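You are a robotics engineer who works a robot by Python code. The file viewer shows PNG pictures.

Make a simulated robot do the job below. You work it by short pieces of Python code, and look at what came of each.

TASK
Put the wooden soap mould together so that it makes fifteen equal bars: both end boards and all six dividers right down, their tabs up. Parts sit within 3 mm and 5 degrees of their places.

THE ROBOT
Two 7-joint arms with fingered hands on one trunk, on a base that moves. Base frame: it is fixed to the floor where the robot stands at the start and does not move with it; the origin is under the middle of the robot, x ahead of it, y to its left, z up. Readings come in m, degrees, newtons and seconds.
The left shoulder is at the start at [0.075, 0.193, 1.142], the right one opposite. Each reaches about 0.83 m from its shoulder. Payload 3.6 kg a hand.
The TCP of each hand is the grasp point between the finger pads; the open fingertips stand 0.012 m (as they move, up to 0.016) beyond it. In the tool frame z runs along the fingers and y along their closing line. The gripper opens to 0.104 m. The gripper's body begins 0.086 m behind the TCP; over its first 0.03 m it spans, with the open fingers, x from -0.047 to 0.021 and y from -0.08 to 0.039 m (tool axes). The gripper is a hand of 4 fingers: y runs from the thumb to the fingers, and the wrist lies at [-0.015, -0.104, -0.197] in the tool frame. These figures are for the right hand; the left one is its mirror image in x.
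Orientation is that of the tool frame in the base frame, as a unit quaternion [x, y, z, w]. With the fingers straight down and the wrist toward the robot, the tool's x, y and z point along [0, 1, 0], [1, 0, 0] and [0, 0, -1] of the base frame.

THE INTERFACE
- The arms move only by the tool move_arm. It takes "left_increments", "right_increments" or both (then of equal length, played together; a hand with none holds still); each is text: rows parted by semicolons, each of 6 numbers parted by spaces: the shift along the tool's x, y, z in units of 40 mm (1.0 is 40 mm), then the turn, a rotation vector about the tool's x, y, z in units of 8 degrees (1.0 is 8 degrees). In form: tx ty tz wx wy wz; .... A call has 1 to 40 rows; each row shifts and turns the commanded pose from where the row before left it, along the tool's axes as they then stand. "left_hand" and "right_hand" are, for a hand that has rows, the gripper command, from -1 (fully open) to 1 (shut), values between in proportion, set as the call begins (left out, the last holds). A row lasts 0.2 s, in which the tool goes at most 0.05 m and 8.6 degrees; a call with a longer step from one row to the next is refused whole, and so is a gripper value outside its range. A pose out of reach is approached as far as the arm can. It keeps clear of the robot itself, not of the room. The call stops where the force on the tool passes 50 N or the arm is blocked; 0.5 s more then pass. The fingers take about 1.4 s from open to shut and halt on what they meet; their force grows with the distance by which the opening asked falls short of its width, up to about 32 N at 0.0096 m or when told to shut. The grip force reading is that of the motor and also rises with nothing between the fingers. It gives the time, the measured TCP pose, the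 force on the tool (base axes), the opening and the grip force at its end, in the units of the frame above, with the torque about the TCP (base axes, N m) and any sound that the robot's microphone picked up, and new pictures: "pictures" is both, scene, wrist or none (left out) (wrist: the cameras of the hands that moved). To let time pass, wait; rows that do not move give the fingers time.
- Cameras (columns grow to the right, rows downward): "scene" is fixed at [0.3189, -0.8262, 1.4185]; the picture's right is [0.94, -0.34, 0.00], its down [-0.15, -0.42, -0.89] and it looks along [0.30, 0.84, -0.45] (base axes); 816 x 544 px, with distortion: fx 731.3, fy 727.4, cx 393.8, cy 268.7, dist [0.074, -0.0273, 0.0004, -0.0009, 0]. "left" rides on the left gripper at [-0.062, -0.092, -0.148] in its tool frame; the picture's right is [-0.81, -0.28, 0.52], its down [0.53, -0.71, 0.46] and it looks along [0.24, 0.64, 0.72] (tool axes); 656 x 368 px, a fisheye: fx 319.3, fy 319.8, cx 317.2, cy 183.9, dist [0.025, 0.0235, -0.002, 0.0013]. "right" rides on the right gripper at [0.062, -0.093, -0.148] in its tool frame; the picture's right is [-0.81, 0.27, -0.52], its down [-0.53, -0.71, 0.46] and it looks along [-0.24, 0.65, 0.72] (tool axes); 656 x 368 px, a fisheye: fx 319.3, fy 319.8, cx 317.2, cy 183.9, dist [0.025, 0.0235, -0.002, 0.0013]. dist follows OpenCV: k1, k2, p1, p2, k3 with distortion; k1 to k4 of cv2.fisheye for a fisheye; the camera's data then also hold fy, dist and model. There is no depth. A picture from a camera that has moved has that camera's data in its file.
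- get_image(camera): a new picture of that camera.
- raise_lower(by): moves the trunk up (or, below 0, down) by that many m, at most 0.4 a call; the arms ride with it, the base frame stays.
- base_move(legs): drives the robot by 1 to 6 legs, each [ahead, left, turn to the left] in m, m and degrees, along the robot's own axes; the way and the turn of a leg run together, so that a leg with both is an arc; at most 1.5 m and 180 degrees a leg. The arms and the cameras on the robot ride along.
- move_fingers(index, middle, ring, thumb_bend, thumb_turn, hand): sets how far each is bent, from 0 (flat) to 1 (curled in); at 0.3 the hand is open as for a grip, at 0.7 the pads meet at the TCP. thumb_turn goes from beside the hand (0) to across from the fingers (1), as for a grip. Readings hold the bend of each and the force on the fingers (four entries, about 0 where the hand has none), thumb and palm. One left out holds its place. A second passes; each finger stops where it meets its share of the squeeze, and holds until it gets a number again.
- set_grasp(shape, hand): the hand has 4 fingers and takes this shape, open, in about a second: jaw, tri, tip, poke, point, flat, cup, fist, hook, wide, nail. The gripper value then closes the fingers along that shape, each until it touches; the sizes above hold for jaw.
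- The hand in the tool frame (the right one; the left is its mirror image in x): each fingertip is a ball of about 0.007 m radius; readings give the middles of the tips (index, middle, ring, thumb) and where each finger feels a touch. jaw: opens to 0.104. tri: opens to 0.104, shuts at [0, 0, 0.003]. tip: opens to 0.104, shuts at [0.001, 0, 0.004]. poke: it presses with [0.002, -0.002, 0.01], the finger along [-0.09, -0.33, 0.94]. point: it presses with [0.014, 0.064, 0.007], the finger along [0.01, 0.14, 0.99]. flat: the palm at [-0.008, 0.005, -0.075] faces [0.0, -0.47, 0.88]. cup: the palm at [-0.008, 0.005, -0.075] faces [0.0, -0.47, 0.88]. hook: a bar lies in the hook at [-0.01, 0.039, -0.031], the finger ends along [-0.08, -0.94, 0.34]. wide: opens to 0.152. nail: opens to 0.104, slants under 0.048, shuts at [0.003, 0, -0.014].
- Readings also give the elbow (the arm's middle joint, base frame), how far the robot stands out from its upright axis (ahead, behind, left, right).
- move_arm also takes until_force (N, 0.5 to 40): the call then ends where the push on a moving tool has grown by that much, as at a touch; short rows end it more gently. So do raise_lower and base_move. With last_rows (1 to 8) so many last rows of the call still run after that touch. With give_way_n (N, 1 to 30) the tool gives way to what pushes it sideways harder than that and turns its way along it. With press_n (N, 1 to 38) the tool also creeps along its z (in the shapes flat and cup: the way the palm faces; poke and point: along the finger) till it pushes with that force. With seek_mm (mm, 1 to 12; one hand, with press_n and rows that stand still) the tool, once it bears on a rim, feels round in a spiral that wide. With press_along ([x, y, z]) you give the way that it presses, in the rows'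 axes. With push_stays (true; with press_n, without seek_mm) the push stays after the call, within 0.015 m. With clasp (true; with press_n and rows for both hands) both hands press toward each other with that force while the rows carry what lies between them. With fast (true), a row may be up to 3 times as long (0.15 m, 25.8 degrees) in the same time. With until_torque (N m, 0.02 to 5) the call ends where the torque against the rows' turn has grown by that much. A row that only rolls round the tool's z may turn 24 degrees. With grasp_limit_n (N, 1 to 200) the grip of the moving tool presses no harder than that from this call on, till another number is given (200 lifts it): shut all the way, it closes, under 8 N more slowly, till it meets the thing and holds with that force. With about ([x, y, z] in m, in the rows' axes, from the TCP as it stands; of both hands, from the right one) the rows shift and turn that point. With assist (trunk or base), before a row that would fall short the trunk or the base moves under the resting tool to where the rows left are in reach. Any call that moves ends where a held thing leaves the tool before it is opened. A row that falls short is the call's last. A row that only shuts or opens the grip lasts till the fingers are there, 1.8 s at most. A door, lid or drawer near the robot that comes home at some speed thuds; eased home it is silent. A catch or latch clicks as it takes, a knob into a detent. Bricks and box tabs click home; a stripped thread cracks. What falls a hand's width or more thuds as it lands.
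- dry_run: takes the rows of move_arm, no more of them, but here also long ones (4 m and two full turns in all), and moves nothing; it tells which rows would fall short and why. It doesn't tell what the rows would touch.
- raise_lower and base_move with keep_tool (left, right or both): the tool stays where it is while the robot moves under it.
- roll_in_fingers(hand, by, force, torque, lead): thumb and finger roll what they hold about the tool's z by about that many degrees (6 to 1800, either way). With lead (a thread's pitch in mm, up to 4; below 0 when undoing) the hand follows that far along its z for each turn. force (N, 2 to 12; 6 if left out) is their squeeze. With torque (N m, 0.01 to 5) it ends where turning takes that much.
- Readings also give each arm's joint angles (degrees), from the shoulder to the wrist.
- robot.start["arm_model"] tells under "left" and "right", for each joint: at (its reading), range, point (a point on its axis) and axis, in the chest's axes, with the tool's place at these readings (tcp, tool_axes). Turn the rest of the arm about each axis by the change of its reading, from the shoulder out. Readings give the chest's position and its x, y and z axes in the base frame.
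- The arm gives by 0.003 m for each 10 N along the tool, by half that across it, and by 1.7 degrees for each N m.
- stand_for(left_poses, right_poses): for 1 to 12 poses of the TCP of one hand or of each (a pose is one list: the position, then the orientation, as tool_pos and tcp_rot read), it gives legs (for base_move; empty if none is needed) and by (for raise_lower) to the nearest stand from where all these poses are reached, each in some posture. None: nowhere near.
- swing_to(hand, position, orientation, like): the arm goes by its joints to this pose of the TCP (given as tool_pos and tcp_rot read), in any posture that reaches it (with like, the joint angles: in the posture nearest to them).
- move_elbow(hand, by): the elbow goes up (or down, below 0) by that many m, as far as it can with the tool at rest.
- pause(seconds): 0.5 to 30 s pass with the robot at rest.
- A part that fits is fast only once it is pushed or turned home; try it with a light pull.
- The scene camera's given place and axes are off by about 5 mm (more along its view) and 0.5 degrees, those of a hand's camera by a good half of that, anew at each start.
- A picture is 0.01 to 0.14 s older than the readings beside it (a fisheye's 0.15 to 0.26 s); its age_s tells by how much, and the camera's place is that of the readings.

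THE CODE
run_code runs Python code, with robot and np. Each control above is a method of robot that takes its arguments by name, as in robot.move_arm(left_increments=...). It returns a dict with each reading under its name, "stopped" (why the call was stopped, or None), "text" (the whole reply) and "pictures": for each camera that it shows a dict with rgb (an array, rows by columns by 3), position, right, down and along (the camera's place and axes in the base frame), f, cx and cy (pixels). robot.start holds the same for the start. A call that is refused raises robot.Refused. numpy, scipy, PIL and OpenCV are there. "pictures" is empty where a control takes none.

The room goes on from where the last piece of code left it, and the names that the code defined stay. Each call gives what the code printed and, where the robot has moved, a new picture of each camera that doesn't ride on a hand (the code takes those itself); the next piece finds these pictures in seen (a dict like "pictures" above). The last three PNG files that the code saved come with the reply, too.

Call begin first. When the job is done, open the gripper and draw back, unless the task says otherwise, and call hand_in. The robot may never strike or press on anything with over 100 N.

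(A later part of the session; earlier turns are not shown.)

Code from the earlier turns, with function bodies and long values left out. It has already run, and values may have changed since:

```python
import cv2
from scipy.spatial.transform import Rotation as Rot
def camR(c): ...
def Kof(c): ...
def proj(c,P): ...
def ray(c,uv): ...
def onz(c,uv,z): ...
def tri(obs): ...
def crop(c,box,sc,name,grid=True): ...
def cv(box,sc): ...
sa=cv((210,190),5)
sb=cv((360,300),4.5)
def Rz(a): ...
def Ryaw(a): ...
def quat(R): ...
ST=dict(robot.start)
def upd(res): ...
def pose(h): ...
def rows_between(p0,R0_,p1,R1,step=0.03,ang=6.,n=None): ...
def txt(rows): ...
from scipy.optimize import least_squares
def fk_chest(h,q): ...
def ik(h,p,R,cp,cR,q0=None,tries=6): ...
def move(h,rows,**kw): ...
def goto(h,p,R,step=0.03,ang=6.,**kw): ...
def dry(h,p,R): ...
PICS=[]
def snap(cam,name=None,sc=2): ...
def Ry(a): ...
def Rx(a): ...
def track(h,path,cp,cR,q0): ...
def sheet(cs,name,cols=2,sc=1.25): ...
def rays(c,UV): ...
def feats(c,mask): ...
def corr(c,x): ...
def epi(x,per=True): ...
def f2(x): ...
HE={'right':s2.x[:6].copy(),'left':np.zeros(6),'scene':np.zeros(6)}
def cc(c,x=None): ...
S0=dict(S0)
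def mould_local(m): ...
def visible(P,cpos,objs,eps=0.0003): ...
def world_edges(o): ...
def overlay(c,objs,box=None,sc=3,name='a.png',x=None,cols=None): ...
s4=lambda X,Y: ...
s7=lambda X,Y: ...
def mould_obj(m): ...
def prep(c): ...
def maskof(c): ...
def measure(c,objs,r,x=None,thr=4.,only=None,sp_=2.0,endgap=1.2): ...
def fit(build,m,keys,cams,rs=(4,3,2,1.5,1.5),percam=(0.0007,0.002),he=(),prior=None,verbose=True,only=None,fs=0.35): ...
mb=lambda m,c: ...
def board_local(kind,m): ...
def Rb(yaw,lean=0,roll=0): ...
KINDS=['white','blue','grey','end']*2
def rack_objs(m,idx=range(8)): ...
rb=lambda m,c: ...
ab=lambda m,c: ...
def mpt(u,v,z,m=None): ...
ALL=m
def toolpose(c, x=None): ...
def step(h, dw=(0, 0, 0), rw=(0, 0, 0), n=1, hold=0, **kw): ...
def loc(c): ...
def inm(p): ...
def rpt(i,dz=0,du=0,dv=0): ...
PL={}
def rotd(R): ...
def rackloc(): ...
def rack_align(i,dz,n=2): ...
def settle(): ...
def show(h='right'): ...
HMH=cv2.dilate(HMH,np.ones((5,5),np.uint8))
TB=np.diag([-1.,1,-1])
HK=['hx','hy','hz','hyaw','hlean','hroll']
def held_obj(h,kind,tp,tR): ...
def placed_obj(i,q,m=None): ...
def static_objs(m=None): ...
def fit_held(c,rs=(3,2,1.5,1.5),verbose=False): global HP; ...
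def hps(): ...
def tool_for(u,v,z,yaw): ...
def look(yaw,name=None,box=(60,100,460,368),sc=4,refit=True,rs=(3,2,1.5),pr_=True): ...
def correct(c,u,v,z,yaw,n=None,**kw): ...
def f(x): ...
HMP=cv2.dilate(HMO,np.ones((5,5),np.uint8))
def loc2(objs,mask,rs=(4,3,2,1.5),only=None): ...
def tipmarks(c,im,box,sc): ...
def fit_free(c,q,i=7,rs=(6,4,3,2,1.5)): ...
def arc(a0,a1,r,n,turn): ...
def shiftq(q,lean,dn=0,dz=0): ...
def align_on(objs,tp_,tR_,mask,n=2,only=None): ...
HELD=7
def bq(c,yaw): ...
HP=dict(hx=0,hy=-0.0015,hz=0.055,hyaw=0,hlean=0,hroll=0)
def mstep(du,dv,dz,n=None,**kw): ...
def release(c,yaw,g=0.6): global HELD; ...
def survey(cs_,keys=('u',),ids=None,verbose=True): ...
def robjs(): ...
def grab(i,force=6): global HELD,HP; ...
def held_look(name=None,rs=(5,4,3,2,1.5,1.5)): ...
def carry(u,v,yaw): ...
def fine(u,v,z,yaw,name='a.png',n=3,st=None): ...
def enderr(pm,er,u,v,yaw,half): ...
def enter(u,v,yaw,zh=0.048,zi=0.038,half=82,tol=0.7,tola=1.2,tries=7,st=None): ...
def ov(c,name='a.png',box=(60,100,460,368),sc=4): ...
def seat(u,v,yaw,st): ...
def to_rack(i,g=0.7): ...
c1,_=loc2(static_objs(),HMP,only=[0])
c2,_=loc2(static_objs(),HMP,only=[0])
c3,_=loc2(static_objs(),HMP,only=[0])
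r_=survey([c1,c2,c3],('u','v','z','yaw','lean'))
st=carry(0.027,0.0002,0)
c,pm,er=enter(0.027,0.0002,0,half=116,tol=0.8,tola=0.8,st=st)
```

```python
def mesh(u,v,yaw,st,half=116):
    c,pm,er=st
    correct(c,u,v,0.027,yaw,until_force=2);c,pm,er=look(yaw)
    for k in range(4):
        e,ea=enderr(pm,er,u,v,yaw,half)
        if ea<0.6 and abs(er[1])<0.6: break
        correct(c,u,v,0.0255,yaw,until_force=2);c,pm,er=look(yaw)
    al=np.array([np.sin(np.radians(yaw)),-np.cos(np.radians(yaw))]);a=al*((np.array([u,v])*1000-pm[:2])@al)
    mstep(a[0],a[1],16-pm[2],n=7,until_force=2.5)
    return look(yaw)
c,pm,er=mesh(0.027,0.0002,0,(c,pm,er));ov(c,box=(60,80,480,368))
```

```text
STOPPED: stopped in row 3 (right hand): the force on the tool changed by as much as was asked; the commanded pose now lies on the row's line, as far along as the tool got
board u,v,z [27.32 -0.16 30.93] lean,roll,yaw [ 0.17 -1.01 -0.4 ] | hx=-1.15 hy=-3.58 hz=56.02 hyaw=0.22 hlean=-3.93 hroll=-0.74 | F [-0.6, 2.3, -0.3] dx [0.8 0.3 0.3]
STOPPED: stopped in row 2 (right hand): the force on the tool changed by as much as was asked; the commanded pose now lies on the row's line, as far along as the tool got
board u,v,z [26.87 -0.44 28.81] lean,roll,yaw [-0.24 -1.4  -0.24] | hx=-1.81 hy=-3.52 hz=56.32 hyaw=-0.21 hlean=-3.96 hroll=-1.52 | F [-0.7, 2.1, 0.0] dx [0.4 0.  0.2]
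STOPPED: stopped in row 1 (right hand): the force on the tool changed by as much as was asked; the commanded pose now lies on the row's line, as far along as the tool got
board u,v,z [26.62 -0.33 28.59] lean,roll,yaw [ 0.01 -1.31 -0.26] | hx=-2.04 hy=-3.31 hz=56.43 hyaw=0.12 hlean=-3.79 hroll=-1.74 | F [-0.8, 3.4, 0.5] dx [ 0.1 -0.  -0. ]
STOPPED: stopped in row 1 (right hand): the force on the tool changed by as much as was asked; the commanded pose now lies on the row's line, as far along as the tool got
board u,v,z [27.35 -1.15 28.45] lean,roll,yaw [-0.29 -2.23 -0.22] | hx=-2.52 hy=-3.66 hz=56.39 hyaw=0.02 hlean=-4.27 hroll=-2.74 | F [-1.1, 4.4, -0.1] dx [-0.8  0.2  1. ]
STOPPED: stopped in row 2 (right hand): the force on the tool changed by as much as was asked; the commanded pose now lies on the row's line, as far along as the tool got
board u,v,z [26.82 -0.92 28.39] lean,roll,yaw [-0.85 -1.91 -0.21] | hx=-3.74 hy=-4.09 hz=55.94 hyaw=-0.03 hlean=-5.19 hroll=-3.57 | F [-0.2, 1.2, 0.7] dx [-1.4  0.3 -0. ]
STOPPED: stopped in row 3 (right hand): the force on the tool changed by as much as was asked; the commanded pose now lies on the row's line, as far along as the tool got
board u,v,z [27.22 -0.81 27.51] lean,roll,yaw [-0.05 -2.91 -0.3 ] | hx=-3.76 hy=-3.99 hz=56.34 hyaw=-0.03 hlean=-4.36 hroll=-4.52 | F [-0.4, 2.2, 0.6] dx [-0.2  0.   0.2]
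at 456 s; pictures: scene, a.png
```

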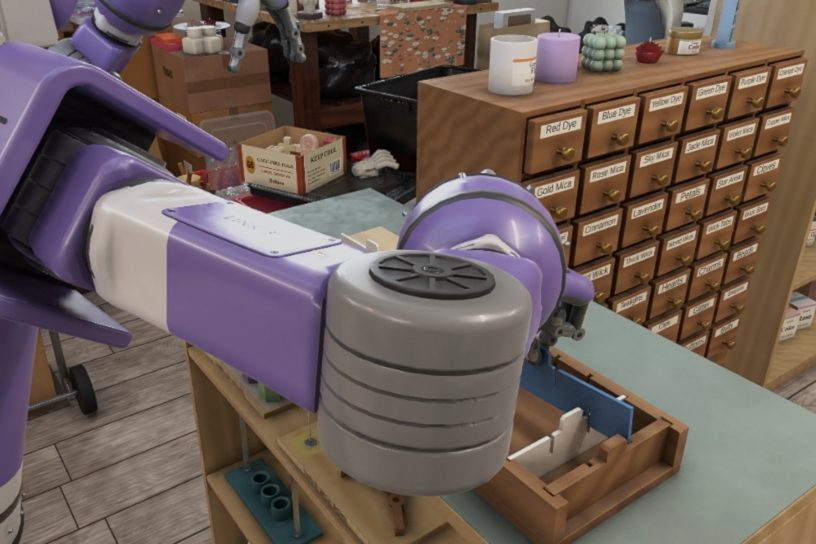

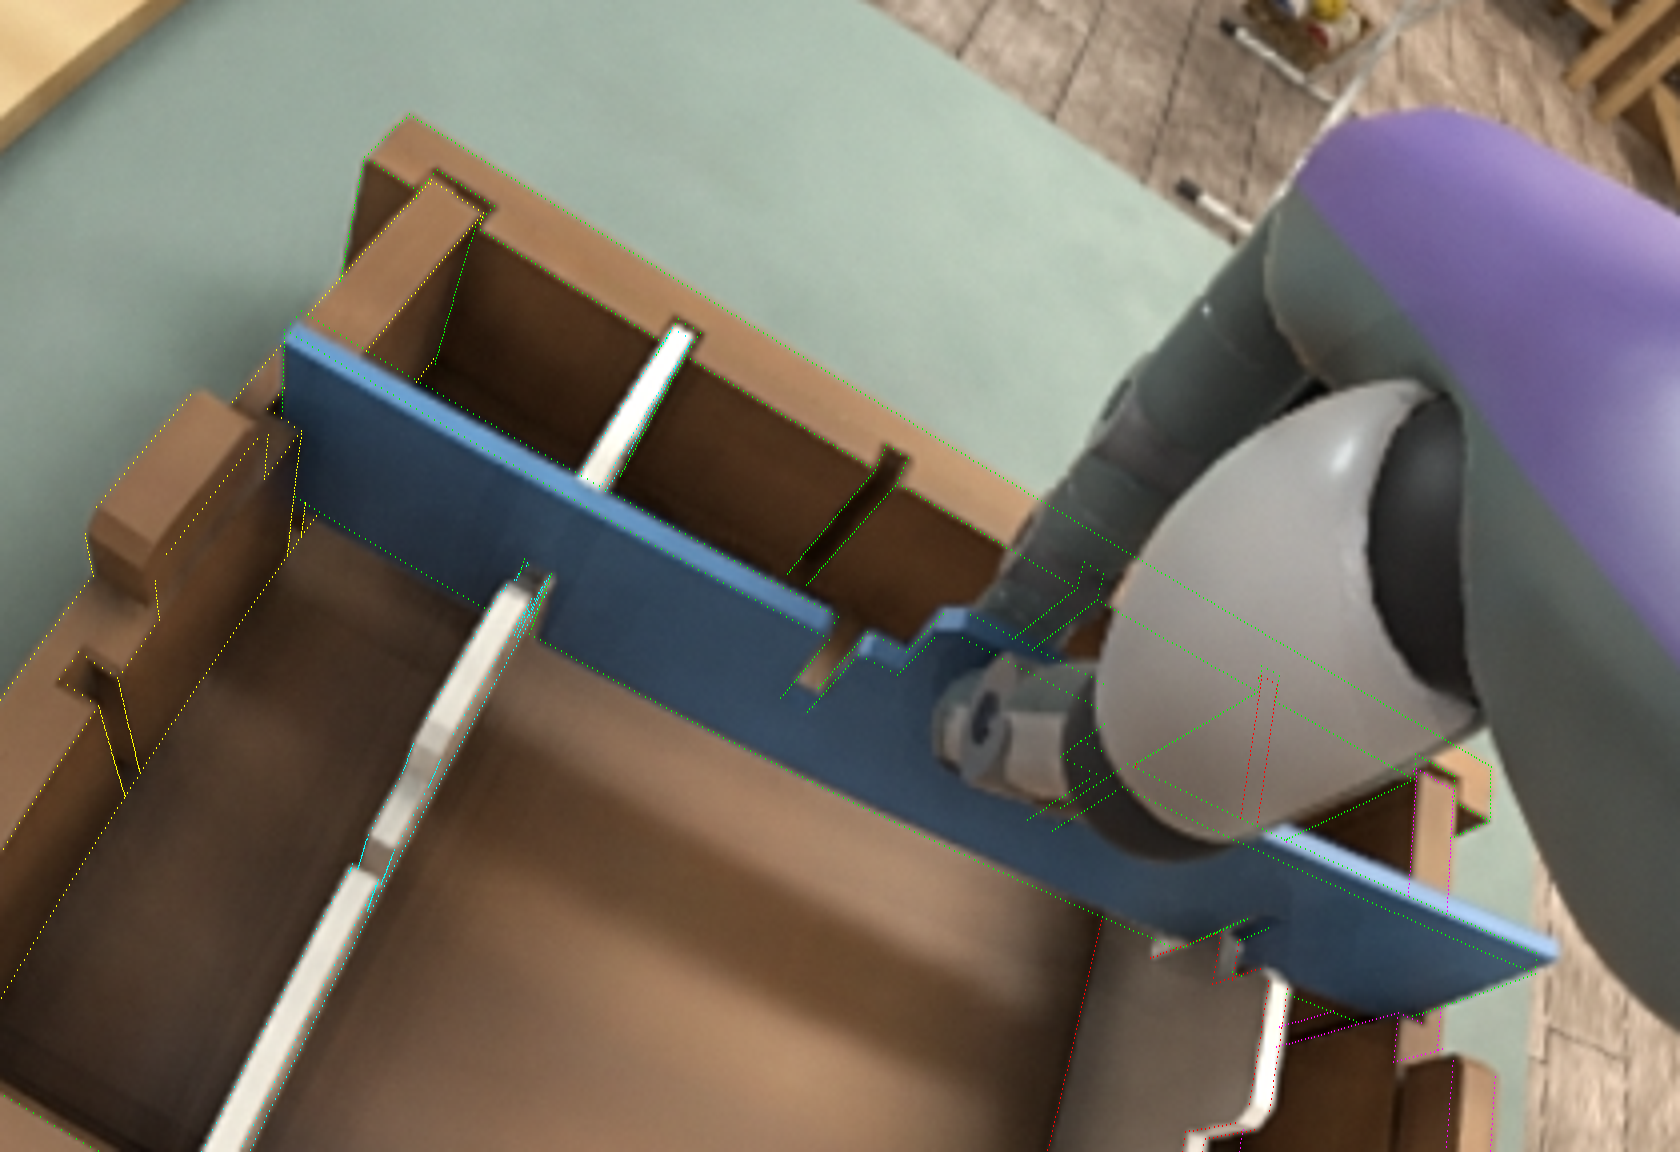

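```python
upd(robot.pause(seconds=1.0));show();print(ST['right_mean force'],ST.get('right_touch'))
sc_=snap('scene');crop(sc_,(490,320,700,520),6,'b.png')
c=snap('right');c['mask']=HMH;c['dx']=PICS[-3]['dx'];
crop(c,(320,260,470,368),9,'a.png');crop(c,(100,140,250,260),9,'c.png')
```

```text
pos [0.6839, -0.2682, 0.9788] F [-0.4, 1.8, -0.4] M [-0.02, 0.0, -0.04] w 0.0006 gf 6.2 ff [5.4, 0.0, 0.0, 0.1, 5.5, 0.0] tips [[0.0023, 0.0074, 0.005], [-0.0094, -0.0029, -0.0569], [-0.0254, -0.0035, -0.0662], [0.0013, -0.0065, 0.0036]]
[-0.84, 2.05, 0.38] [[0.0019, 0.0031, 0.0043], None, None, [0.0012, -0.0014, 0.003]]
at 457 s; pictures: scene, b.png, a.png, c.png
```

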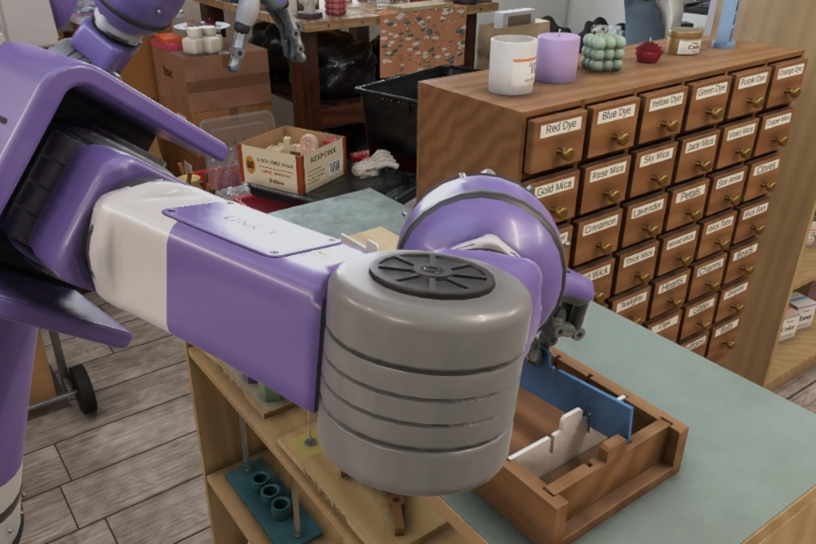

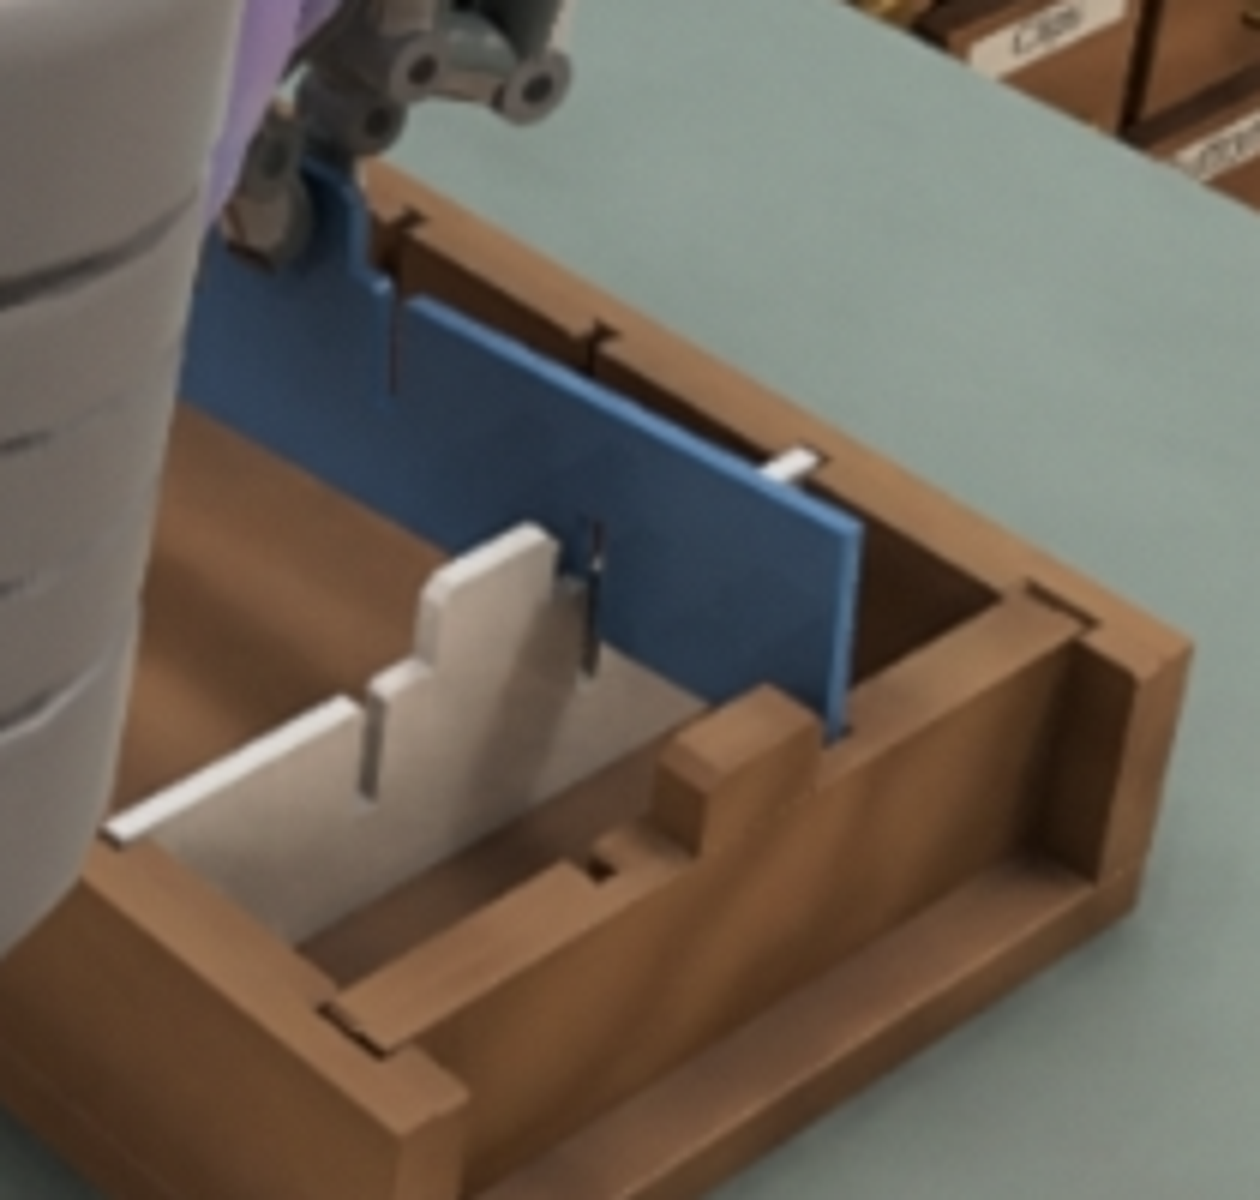

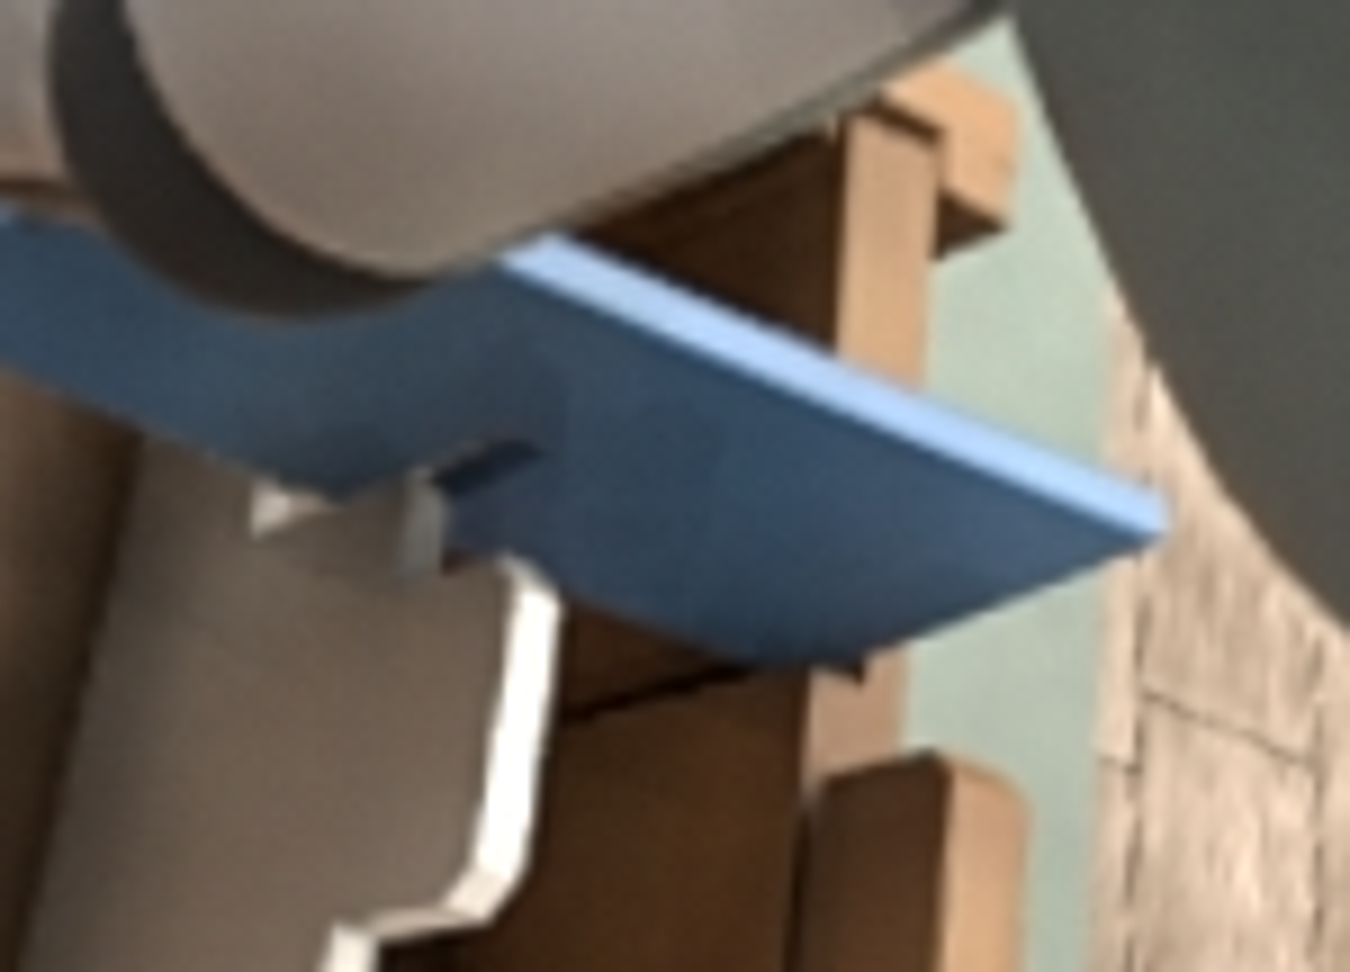

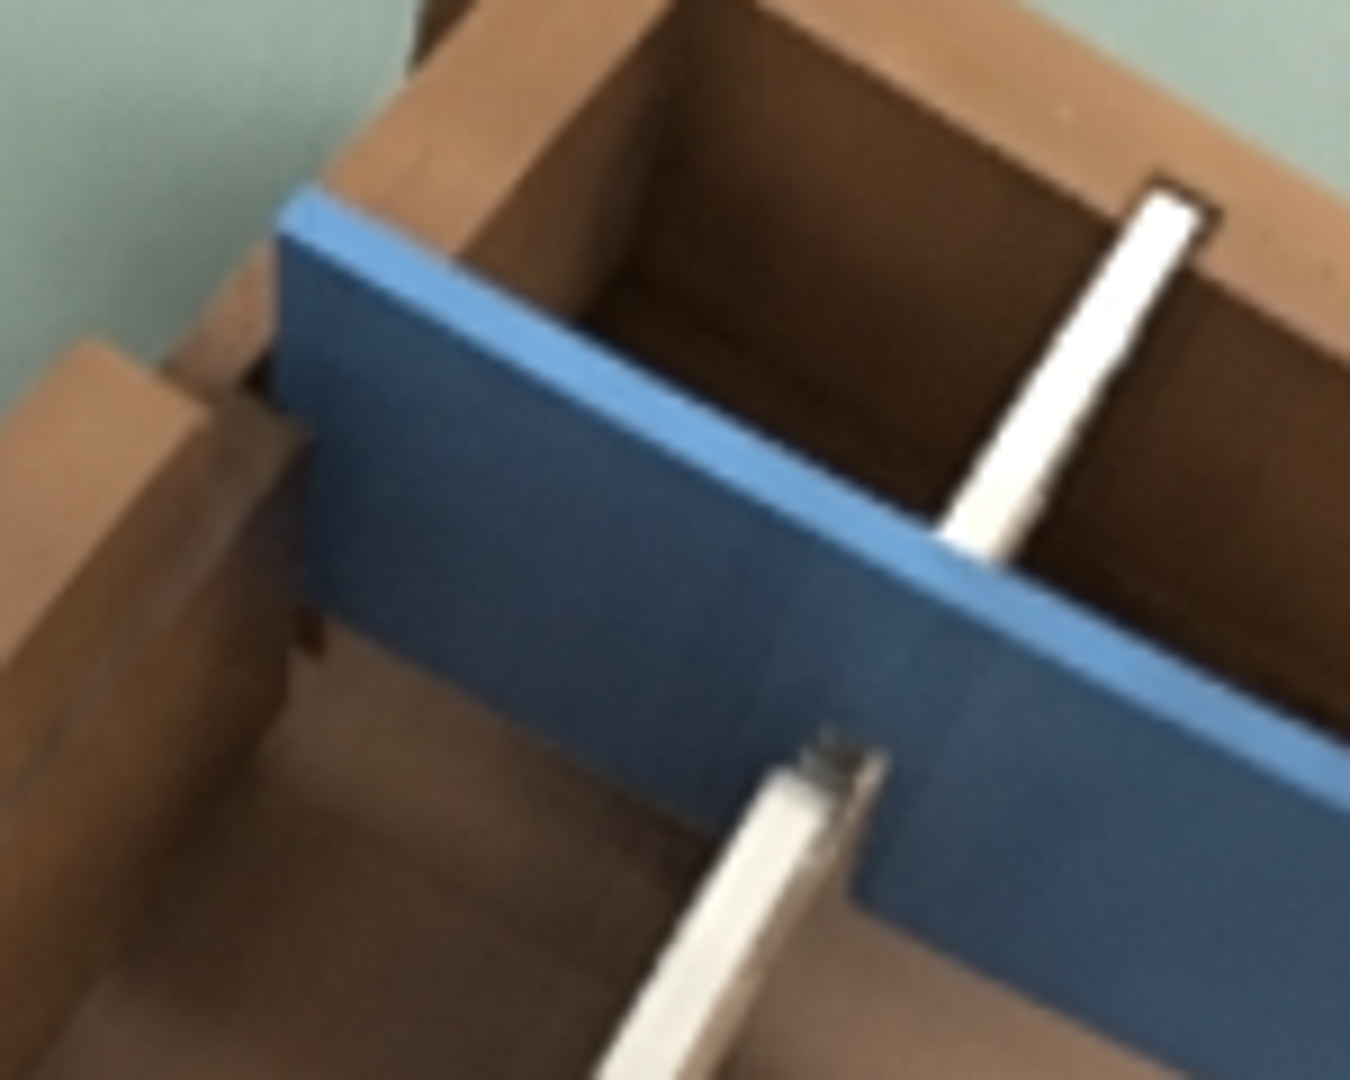

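```python
# scene camera from the start picture: mould and full rack
k0=cc(S0);pw=np.array([mpt(0.0942,0.138,0.045),mpt(-0.0942,0.138,0.045),mpt(0.0942,-0.138,0.045),mpt(-0.0942,-0.138,0.045),mpt(0.0792,0.138,0),rpt(0,0.045,0,0.083),rpt(0,0.045,0,-0.083),rpt(6,0.045,0,0.083),rpt(6,0.045,0,-0.083)])
px=np.array([sb(613,57),sb(64,278),sb(1479,572),sb(884,942),sb(566,208),sa(262,338),sa(570,551),sa(840,165),sa(1172,337)])
s_=least_squares(lambda x:(proj(cc(S0,x),pw)-px).ravel(),np.zeros(6),x_scale=0.001);print(s_.x,np.abs(s_.fun).max());HE['scene']=s_.x
_,_,H=fit(lambda m,c:rack_objs(m)+[mould_obj(m)],ALL,[],[S0],rs=(3,2,1.5,1.5),percam=None,he=('scene',));HE['scene']=H['scene']
def scene_mask(c):
    hsv=cv2.cvtColor(c['rgb'],cv2.COLOR_RGB2HSV);return None
sc_=PICS[-2];assert sc_['cam']=='scene'
mk=np.zeros((544,816),np.uint8);cv2.fillPoly(mk,[np.array([(0,0),(816,0),(600,300),(590,342),(548,366),(524,368),(517,440),(500,478),(470,500),(300,500)])],255);sc_['mask']=mk
def joint(cs_,ids,keys,hq,hkeys=('u','v','z','yaw','lean','roll'),rs=(3,2,1.5,1.5)):
    Q=dict(PL);Q[HELD]=hq
    m={'%s_%d'%(k,i):Q[i][k] for i in Q for k in Q[i]}
    def b_(m,c_): return [mould_obj(ALL)]+[placed_obj(i,{k:m['%s_%d'%(k,i)] for k in Q[i]}) for i in Q]
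    ks=['%s_%d'%(k,i) for i in ids for k in keys]+['%s_%d'%(k,HELD) for k in hkeys]
    for c in cs_:
        if c['cam']=='scene': c['pc']=(0.0003,0.0003)
    m,DX,_=fit(b_,m,ks,cs_,rs=rs,percam=(0.002,0.003),prior={k:3 for k in ks})
    for c,dx in zip(cs_,DX): c['dx']=dx
    return {i:{k:m['%s_%d'%(k,i)] for k in Q[i]} for i in Q},b_(m,None)
cw=PICS[-1];cw['board']=PICS[-3]['board'];hq=bq(cw,0);hq.update(roll=-4.2)
PL[2]['u']=-0.0012
Q,objs=joint([cw,sc_],list(PL),('u','v'),hq,rs=(4,3,2,1.5,1.5))
overlay(cw,objs,(60,80,480,368),4,'a.png');overlay(sc_,objs,(490,320,700,520),6,'b.png');
```

```text
[-0.0007  0.007  -0.0031 -0.0062  0.001   0.0004] 0.8431771307632516

n [2220] med [0.15]
scene [-1.421   8.8863 -1.3823] [-0.2477  0.1123 -0.0162]
u_7=-0.58(0.16), v_7=-119.32(0.08), u_3=0.26(0.10), v_3=119.30(0.09), u_6=0.65(0.49), v_6=69.66(0.08), u_2=0.30(0.13), v_2=-68.66(0.08), u_5=27.03(0.11), v_5=-1.94(0.11), z_5=29.01(0.18), yaw_5=-0.04(0.07), lean_5=-0.64(0.11), roll_5=-4.68(0.11)
n [1655, 1018] med [0.13, 0.15]
at 457 s; pictures: a.png, b.png
```

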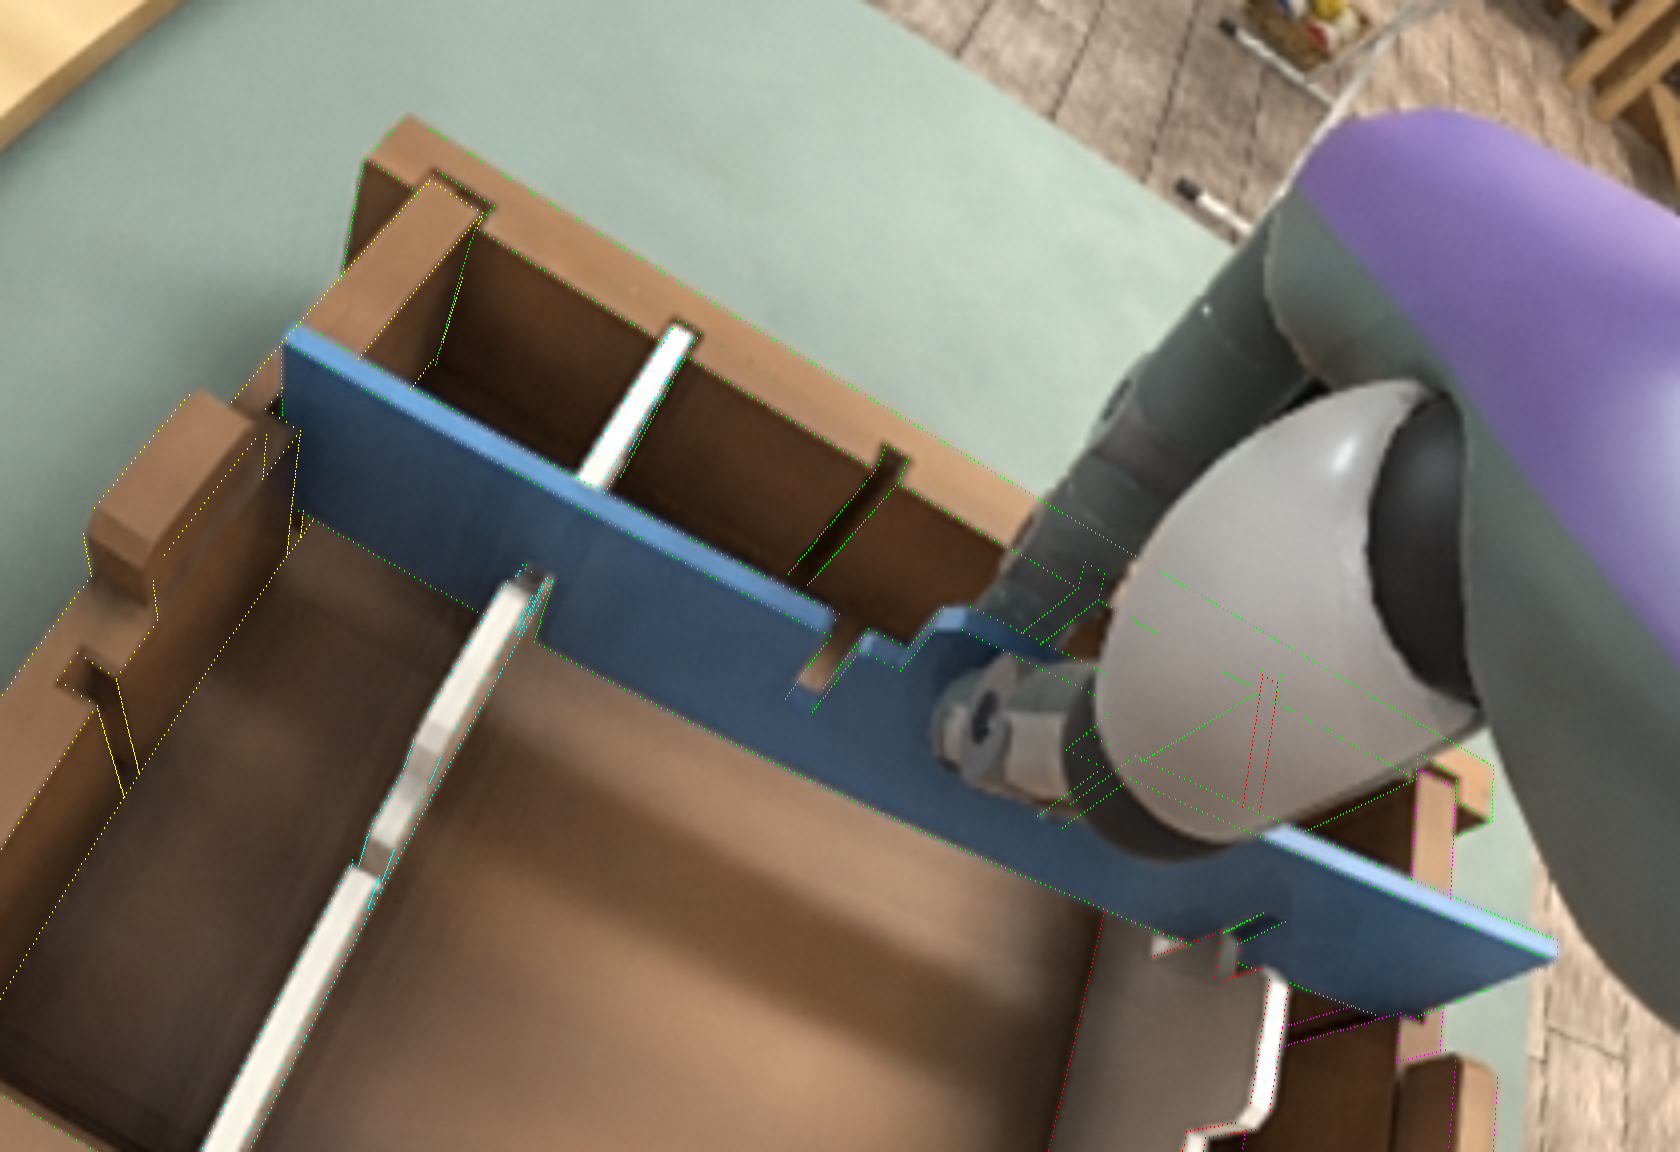

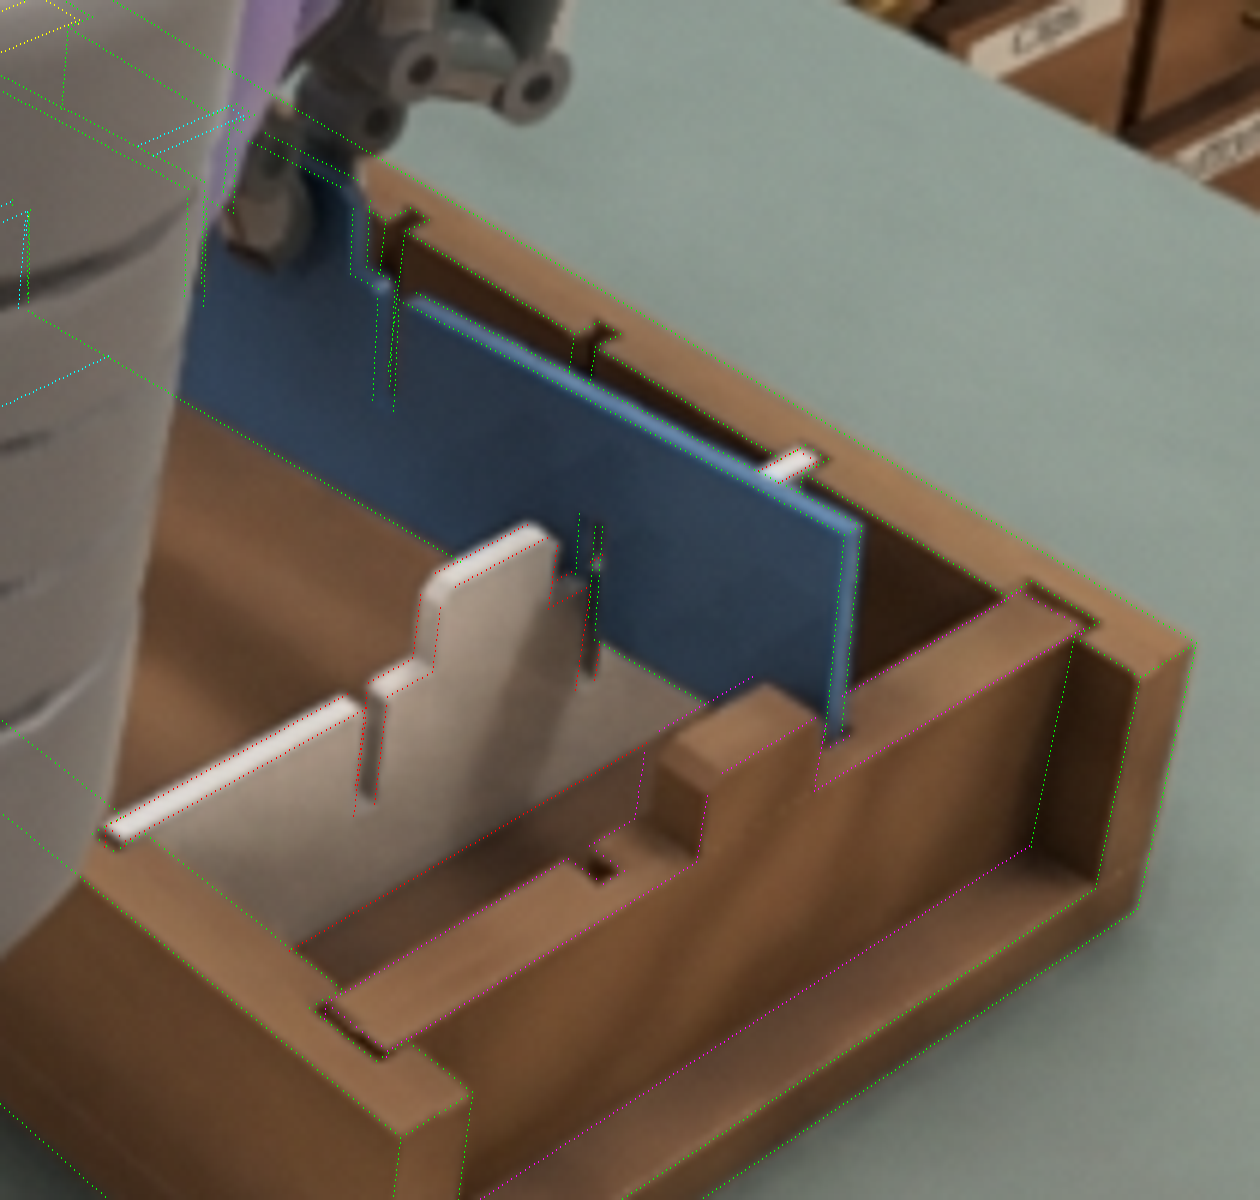

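```python
def setHP(c,q):
    tp,tR=toolpose(c);o=placed_obj(HELD,q);h=tR.T@(o[2]-tp);e=Rot.from_matrix(TB.T@tR.T@o[3]).as_euler('ZXY',degrees=True)
    HP.update(hx=h[0],hy=h[1],hz=h[2],hyaw=e[0],hlean=e[1],hroll=e[2])
setHP(cw,Q[5]);print(hps())
def medres(c,objs,only):
    s_=measure(c,objs,2.0,only=only)
    if s_ is None: return 0
    Ew=np.concatenate([world_edges(o) for o in objs]);P=Ew[s_['ei'],0]*(1-s_['t'][:,None])+Ew[s_['ei'],1]*s_['t'][:,None]
    r=np.einsum('ij,ij->i',proj(cc(c),P)-s_['q'],s_['N']);return float((s_['w']*np.exp(-(r/0.4)**2)).sum())
def look(yaw,name=None,box=(60,100,460,368),sc=4,rs=(3,2,1.5,1.5),pr_=True):
    settle();c=snap('right');c['mask']=HMH;so=static_objs()
    def b_(m,c_): return so+[ho]
    ho=held_obj(HP,KINDS[HELD],*toolpose(c))
    _,DX,_=fit(b_,ALL,[],[c],rs=(4,3,2),percam=(0.002,0.003),verbose=False,only=[0]);c['dx']=DX[0]
    tp,tR=toolpose(c);best=None
    for dr,dy in ((0,0),(2,0),(-2,0),(0,2),(0,-2)):
        h0=dict(HP);h0['hroll']+=dr;h0['hx']+=np.radians(dr)*0.052;h0['hyaw']+=dy
        hp,_,_=fit(lambda m,c_:[held_obj(m,KINDS[HELD],tp,tR)]+so,h0,HK,[c],rs=rs,percam=None,verbose=False,only=[0],prior=dict(hx=2,hy=2,hz=2,hyaw=2,hlean=3,hroll=2))
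        s_=medres(c,[held_obj(hp,KINDS[HELD],tp,tR)]+so,[0])
        if best is None or s_>best[0]: best=(s_,hp)
    HP.update(best[1]);ho=held_obj(HP,KINDS[HELD],tp,tR)
    _,DX,_=fit(b_,ALL,[],[c],rs=(1.5,1.5),percam=(0.002,0.003),verbose=False,only=[0]);c['dx']=DX[0]
    ho=held_obj(HP,KINDS[HELD],*toolpose(c))
    pm=inm(ho[2]);er=rotd(Rb(ALL['yaw']+yaw).T@ho[3]);c['board']=(ho[2],ho[3])
    if pr_: print('uvz',np.round(pm,2),'lean,roll,yaw',np.round(er,2),'|',hps(),'| F',np.round(Rz(ALL['yaw']).T@np.array(ST['right_mean force']),1),'score %.0f'%best[0])
    if name: overlay(c,so+[ho],box,sc,name)
    return c,pm,er
PL[2]['u']=0.0003
mstep(0,1.6,2.5,n=3)
c,pm,er=look(0)
correct(c,0.027,0.0002,0.034,0,n=6,until_force=2.5)
c,pm,er=look(0);ov(c,box=(60,80,480,368))
```

```text
hx=-4.92 hy=-4.18 hz=54.49 hyaw=0.20 hlean=-4.95 hroll=-6.44
uvz [27.   -0.59 31.89] lean,roll,yaw [-0.92 -3.66 -0.09] | hx=-4.01 hy=-4.64 hz=55.03 hyaw=0.17 hlean=-5.14 hroll=-5.22 | F [ 0.1 -0.7 -0.2] score 345
uvz [26.71  0.45 33.97] lean,roll,yaw [ 0.57 -0.34 -0.23] | hx=-3.93 hy=-4.35 hz=55.20 hyaw=0.23 hlean=-4.71 hroll=-5.25 | F [-0.   0.  -0.4] score 360
at 461 s; pictures: scene, a.png
```

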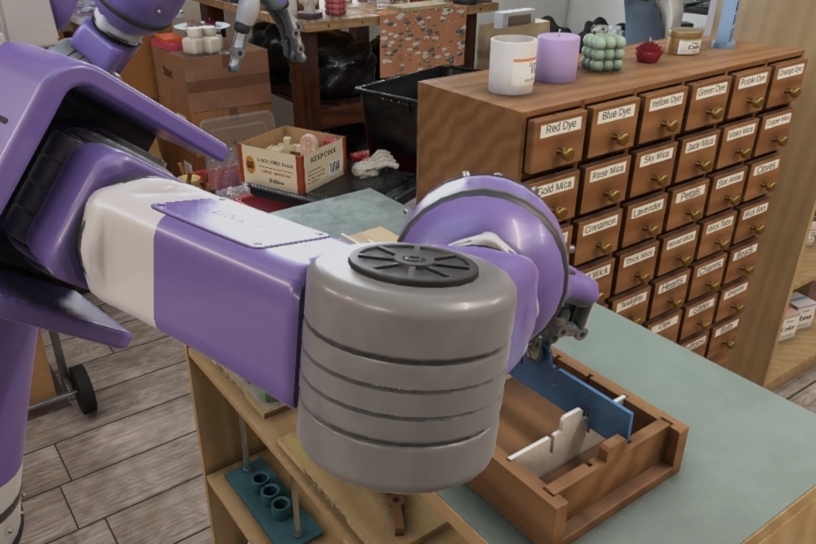

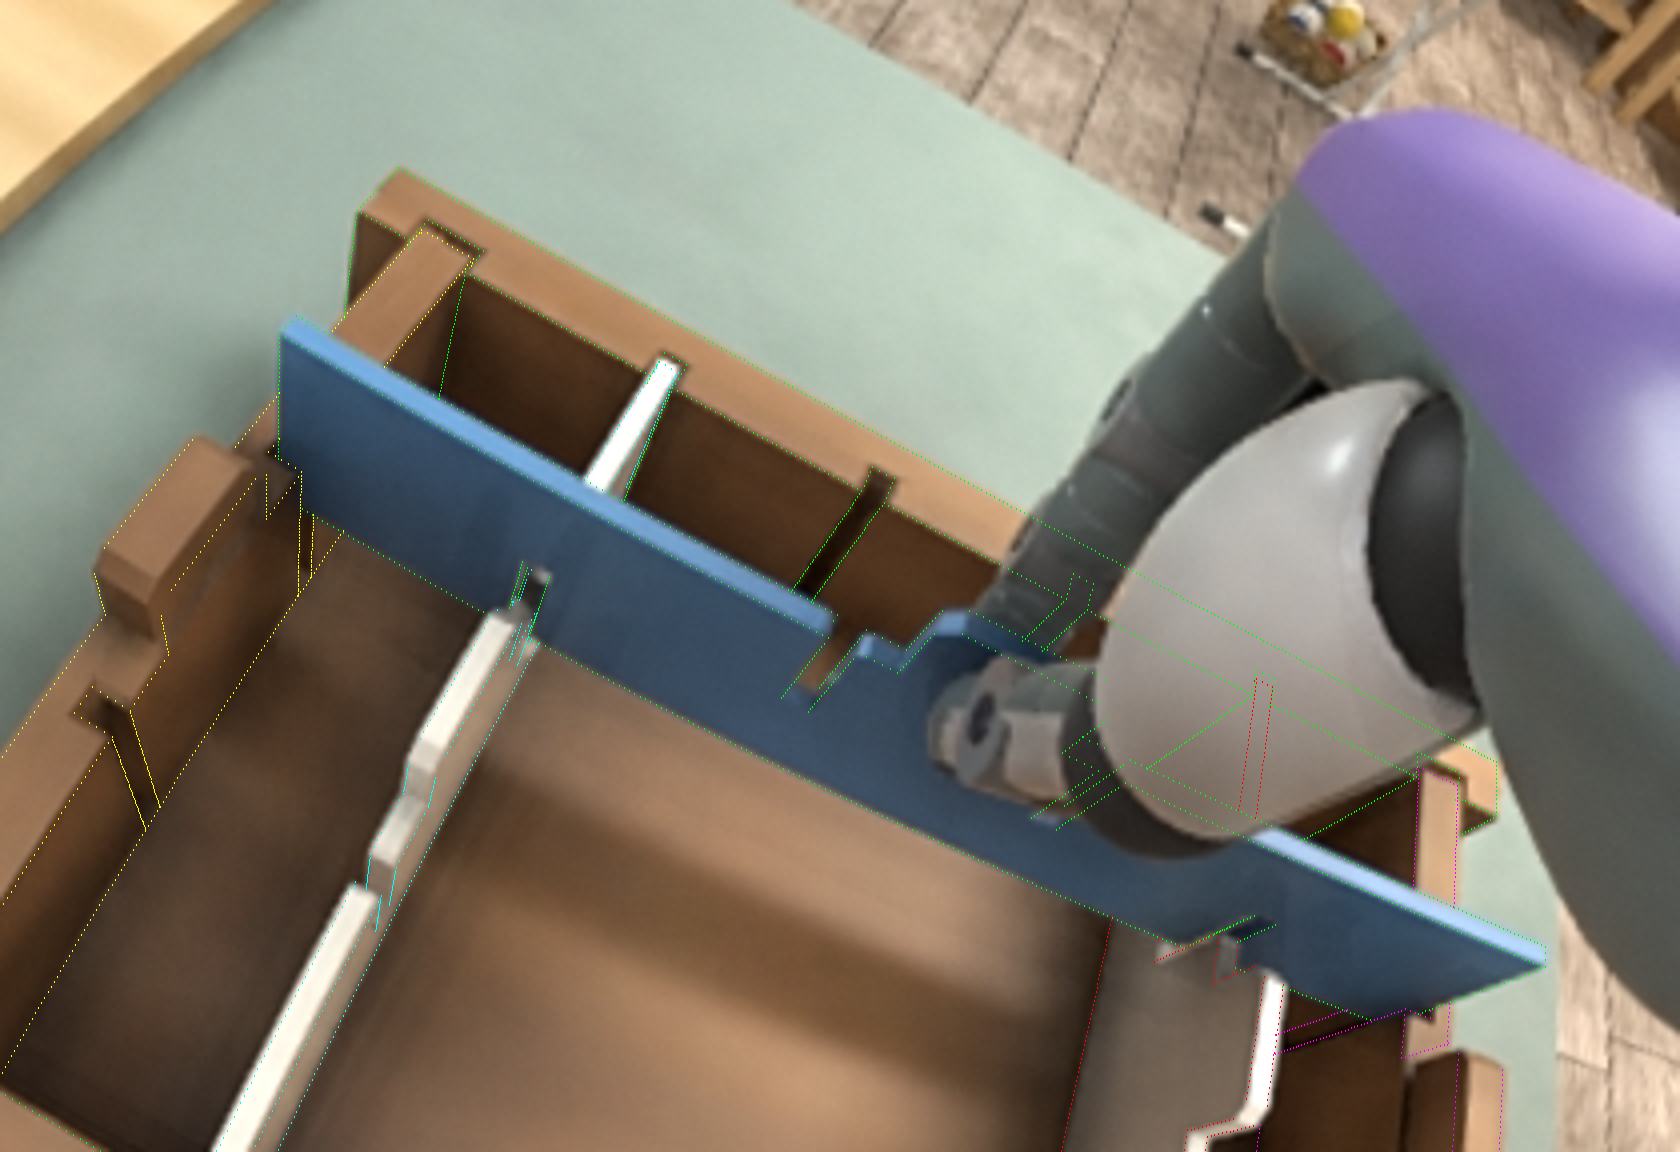

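```python
def creep(u,v,yaw,st,zs,maxroll=1.3):
    c,pm,er=st;al=np.array([np.sin(np.radians(yaw)),-np.cos(np.radians(yaw))])
    for zt in zs:
        # keep the board's middle height on its place, along its length
        s_=(pm[:2]-np.array([u,v])*1000)@al+np.radians(er[1])*25
        a=-al*s_*(0.7 if abs(s_)>0.25 else 0)
        res=mstep(a[0],a[1],zt-pm[2],n=max(2,int(abs(zt-pm[2])/1.5)),until_force=2.5);c,pm,er=look(yaw)
        if abs(er[1])>maxroll or res['stopped'] or pm[2]>zt+2: break
    return c,pm,er
c,pm,er=creep(0.027,0.0003,0,(c,pm,er),(29,24.5,20,15,9,3));ov(c,box=(60,80,480,368))
```

```text
uvz [26.69  0.82 28.44] lean,roll,yaw [ 0.41 -0.12 -0.35] | hx=-3.63 hy=-4.35 hz=55.34 hyaw=0.15 hlean=-4.76 hroll=-5.01 | F [-0.2 -0.3 -0.2] score 347
uvz [27.3  -0.01 24.56] lean,roll,yaw [ 1.31  0.65 -0.14] | hx=-3.10 hy=-3.77 hz=55.37 hyaw=0.18 hlean=-4.08 hroll=-4.41 | F [ 0.1  0.3 -0.4] score 340
uvz [26.82  0.14 20.73] lean,roll,yaw [ 0.35 -0.11 -0.19] | hx=-3.74 hy=-4.38 hz=55.33 hyaw=0.25 hlean=-4.80 hroll=-5.02 | F [-0.1  0.1 -0.4] score 333
uvz [27.06  0.39 14.31] lean,roll,yaw [ 0.75 -0.14 -0.26] | hx=-3.51 hy=-4.05 hz=55.20 hyaw=0.01 hlean=-4.55 hroll=-5.19 | F [ 0.2 -0.2 -0.3] score 339
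uvz [27.57  0.47  8.3 ] lean,roll,yaw [ 1.57  0.18 -0.18] | hx=-3.35 hy=-3.58 hz=55.27 hyaw=0.15 hlean=-3.72 hroll=-4.87 | F [ 0.2  0.3 -0.4] score 333
uvz [26.53 -0.05  3.48] lean,roll,yaw [1.12 0.04 0.02] | hx=-3.54 hy=-4.02 hz=54.98 hyaw=0.28 hlean=-4.19 hroll=-5.03 | F [0.4 0.  0.1] score 335
at 470 s; pictures: scene, a.png
```

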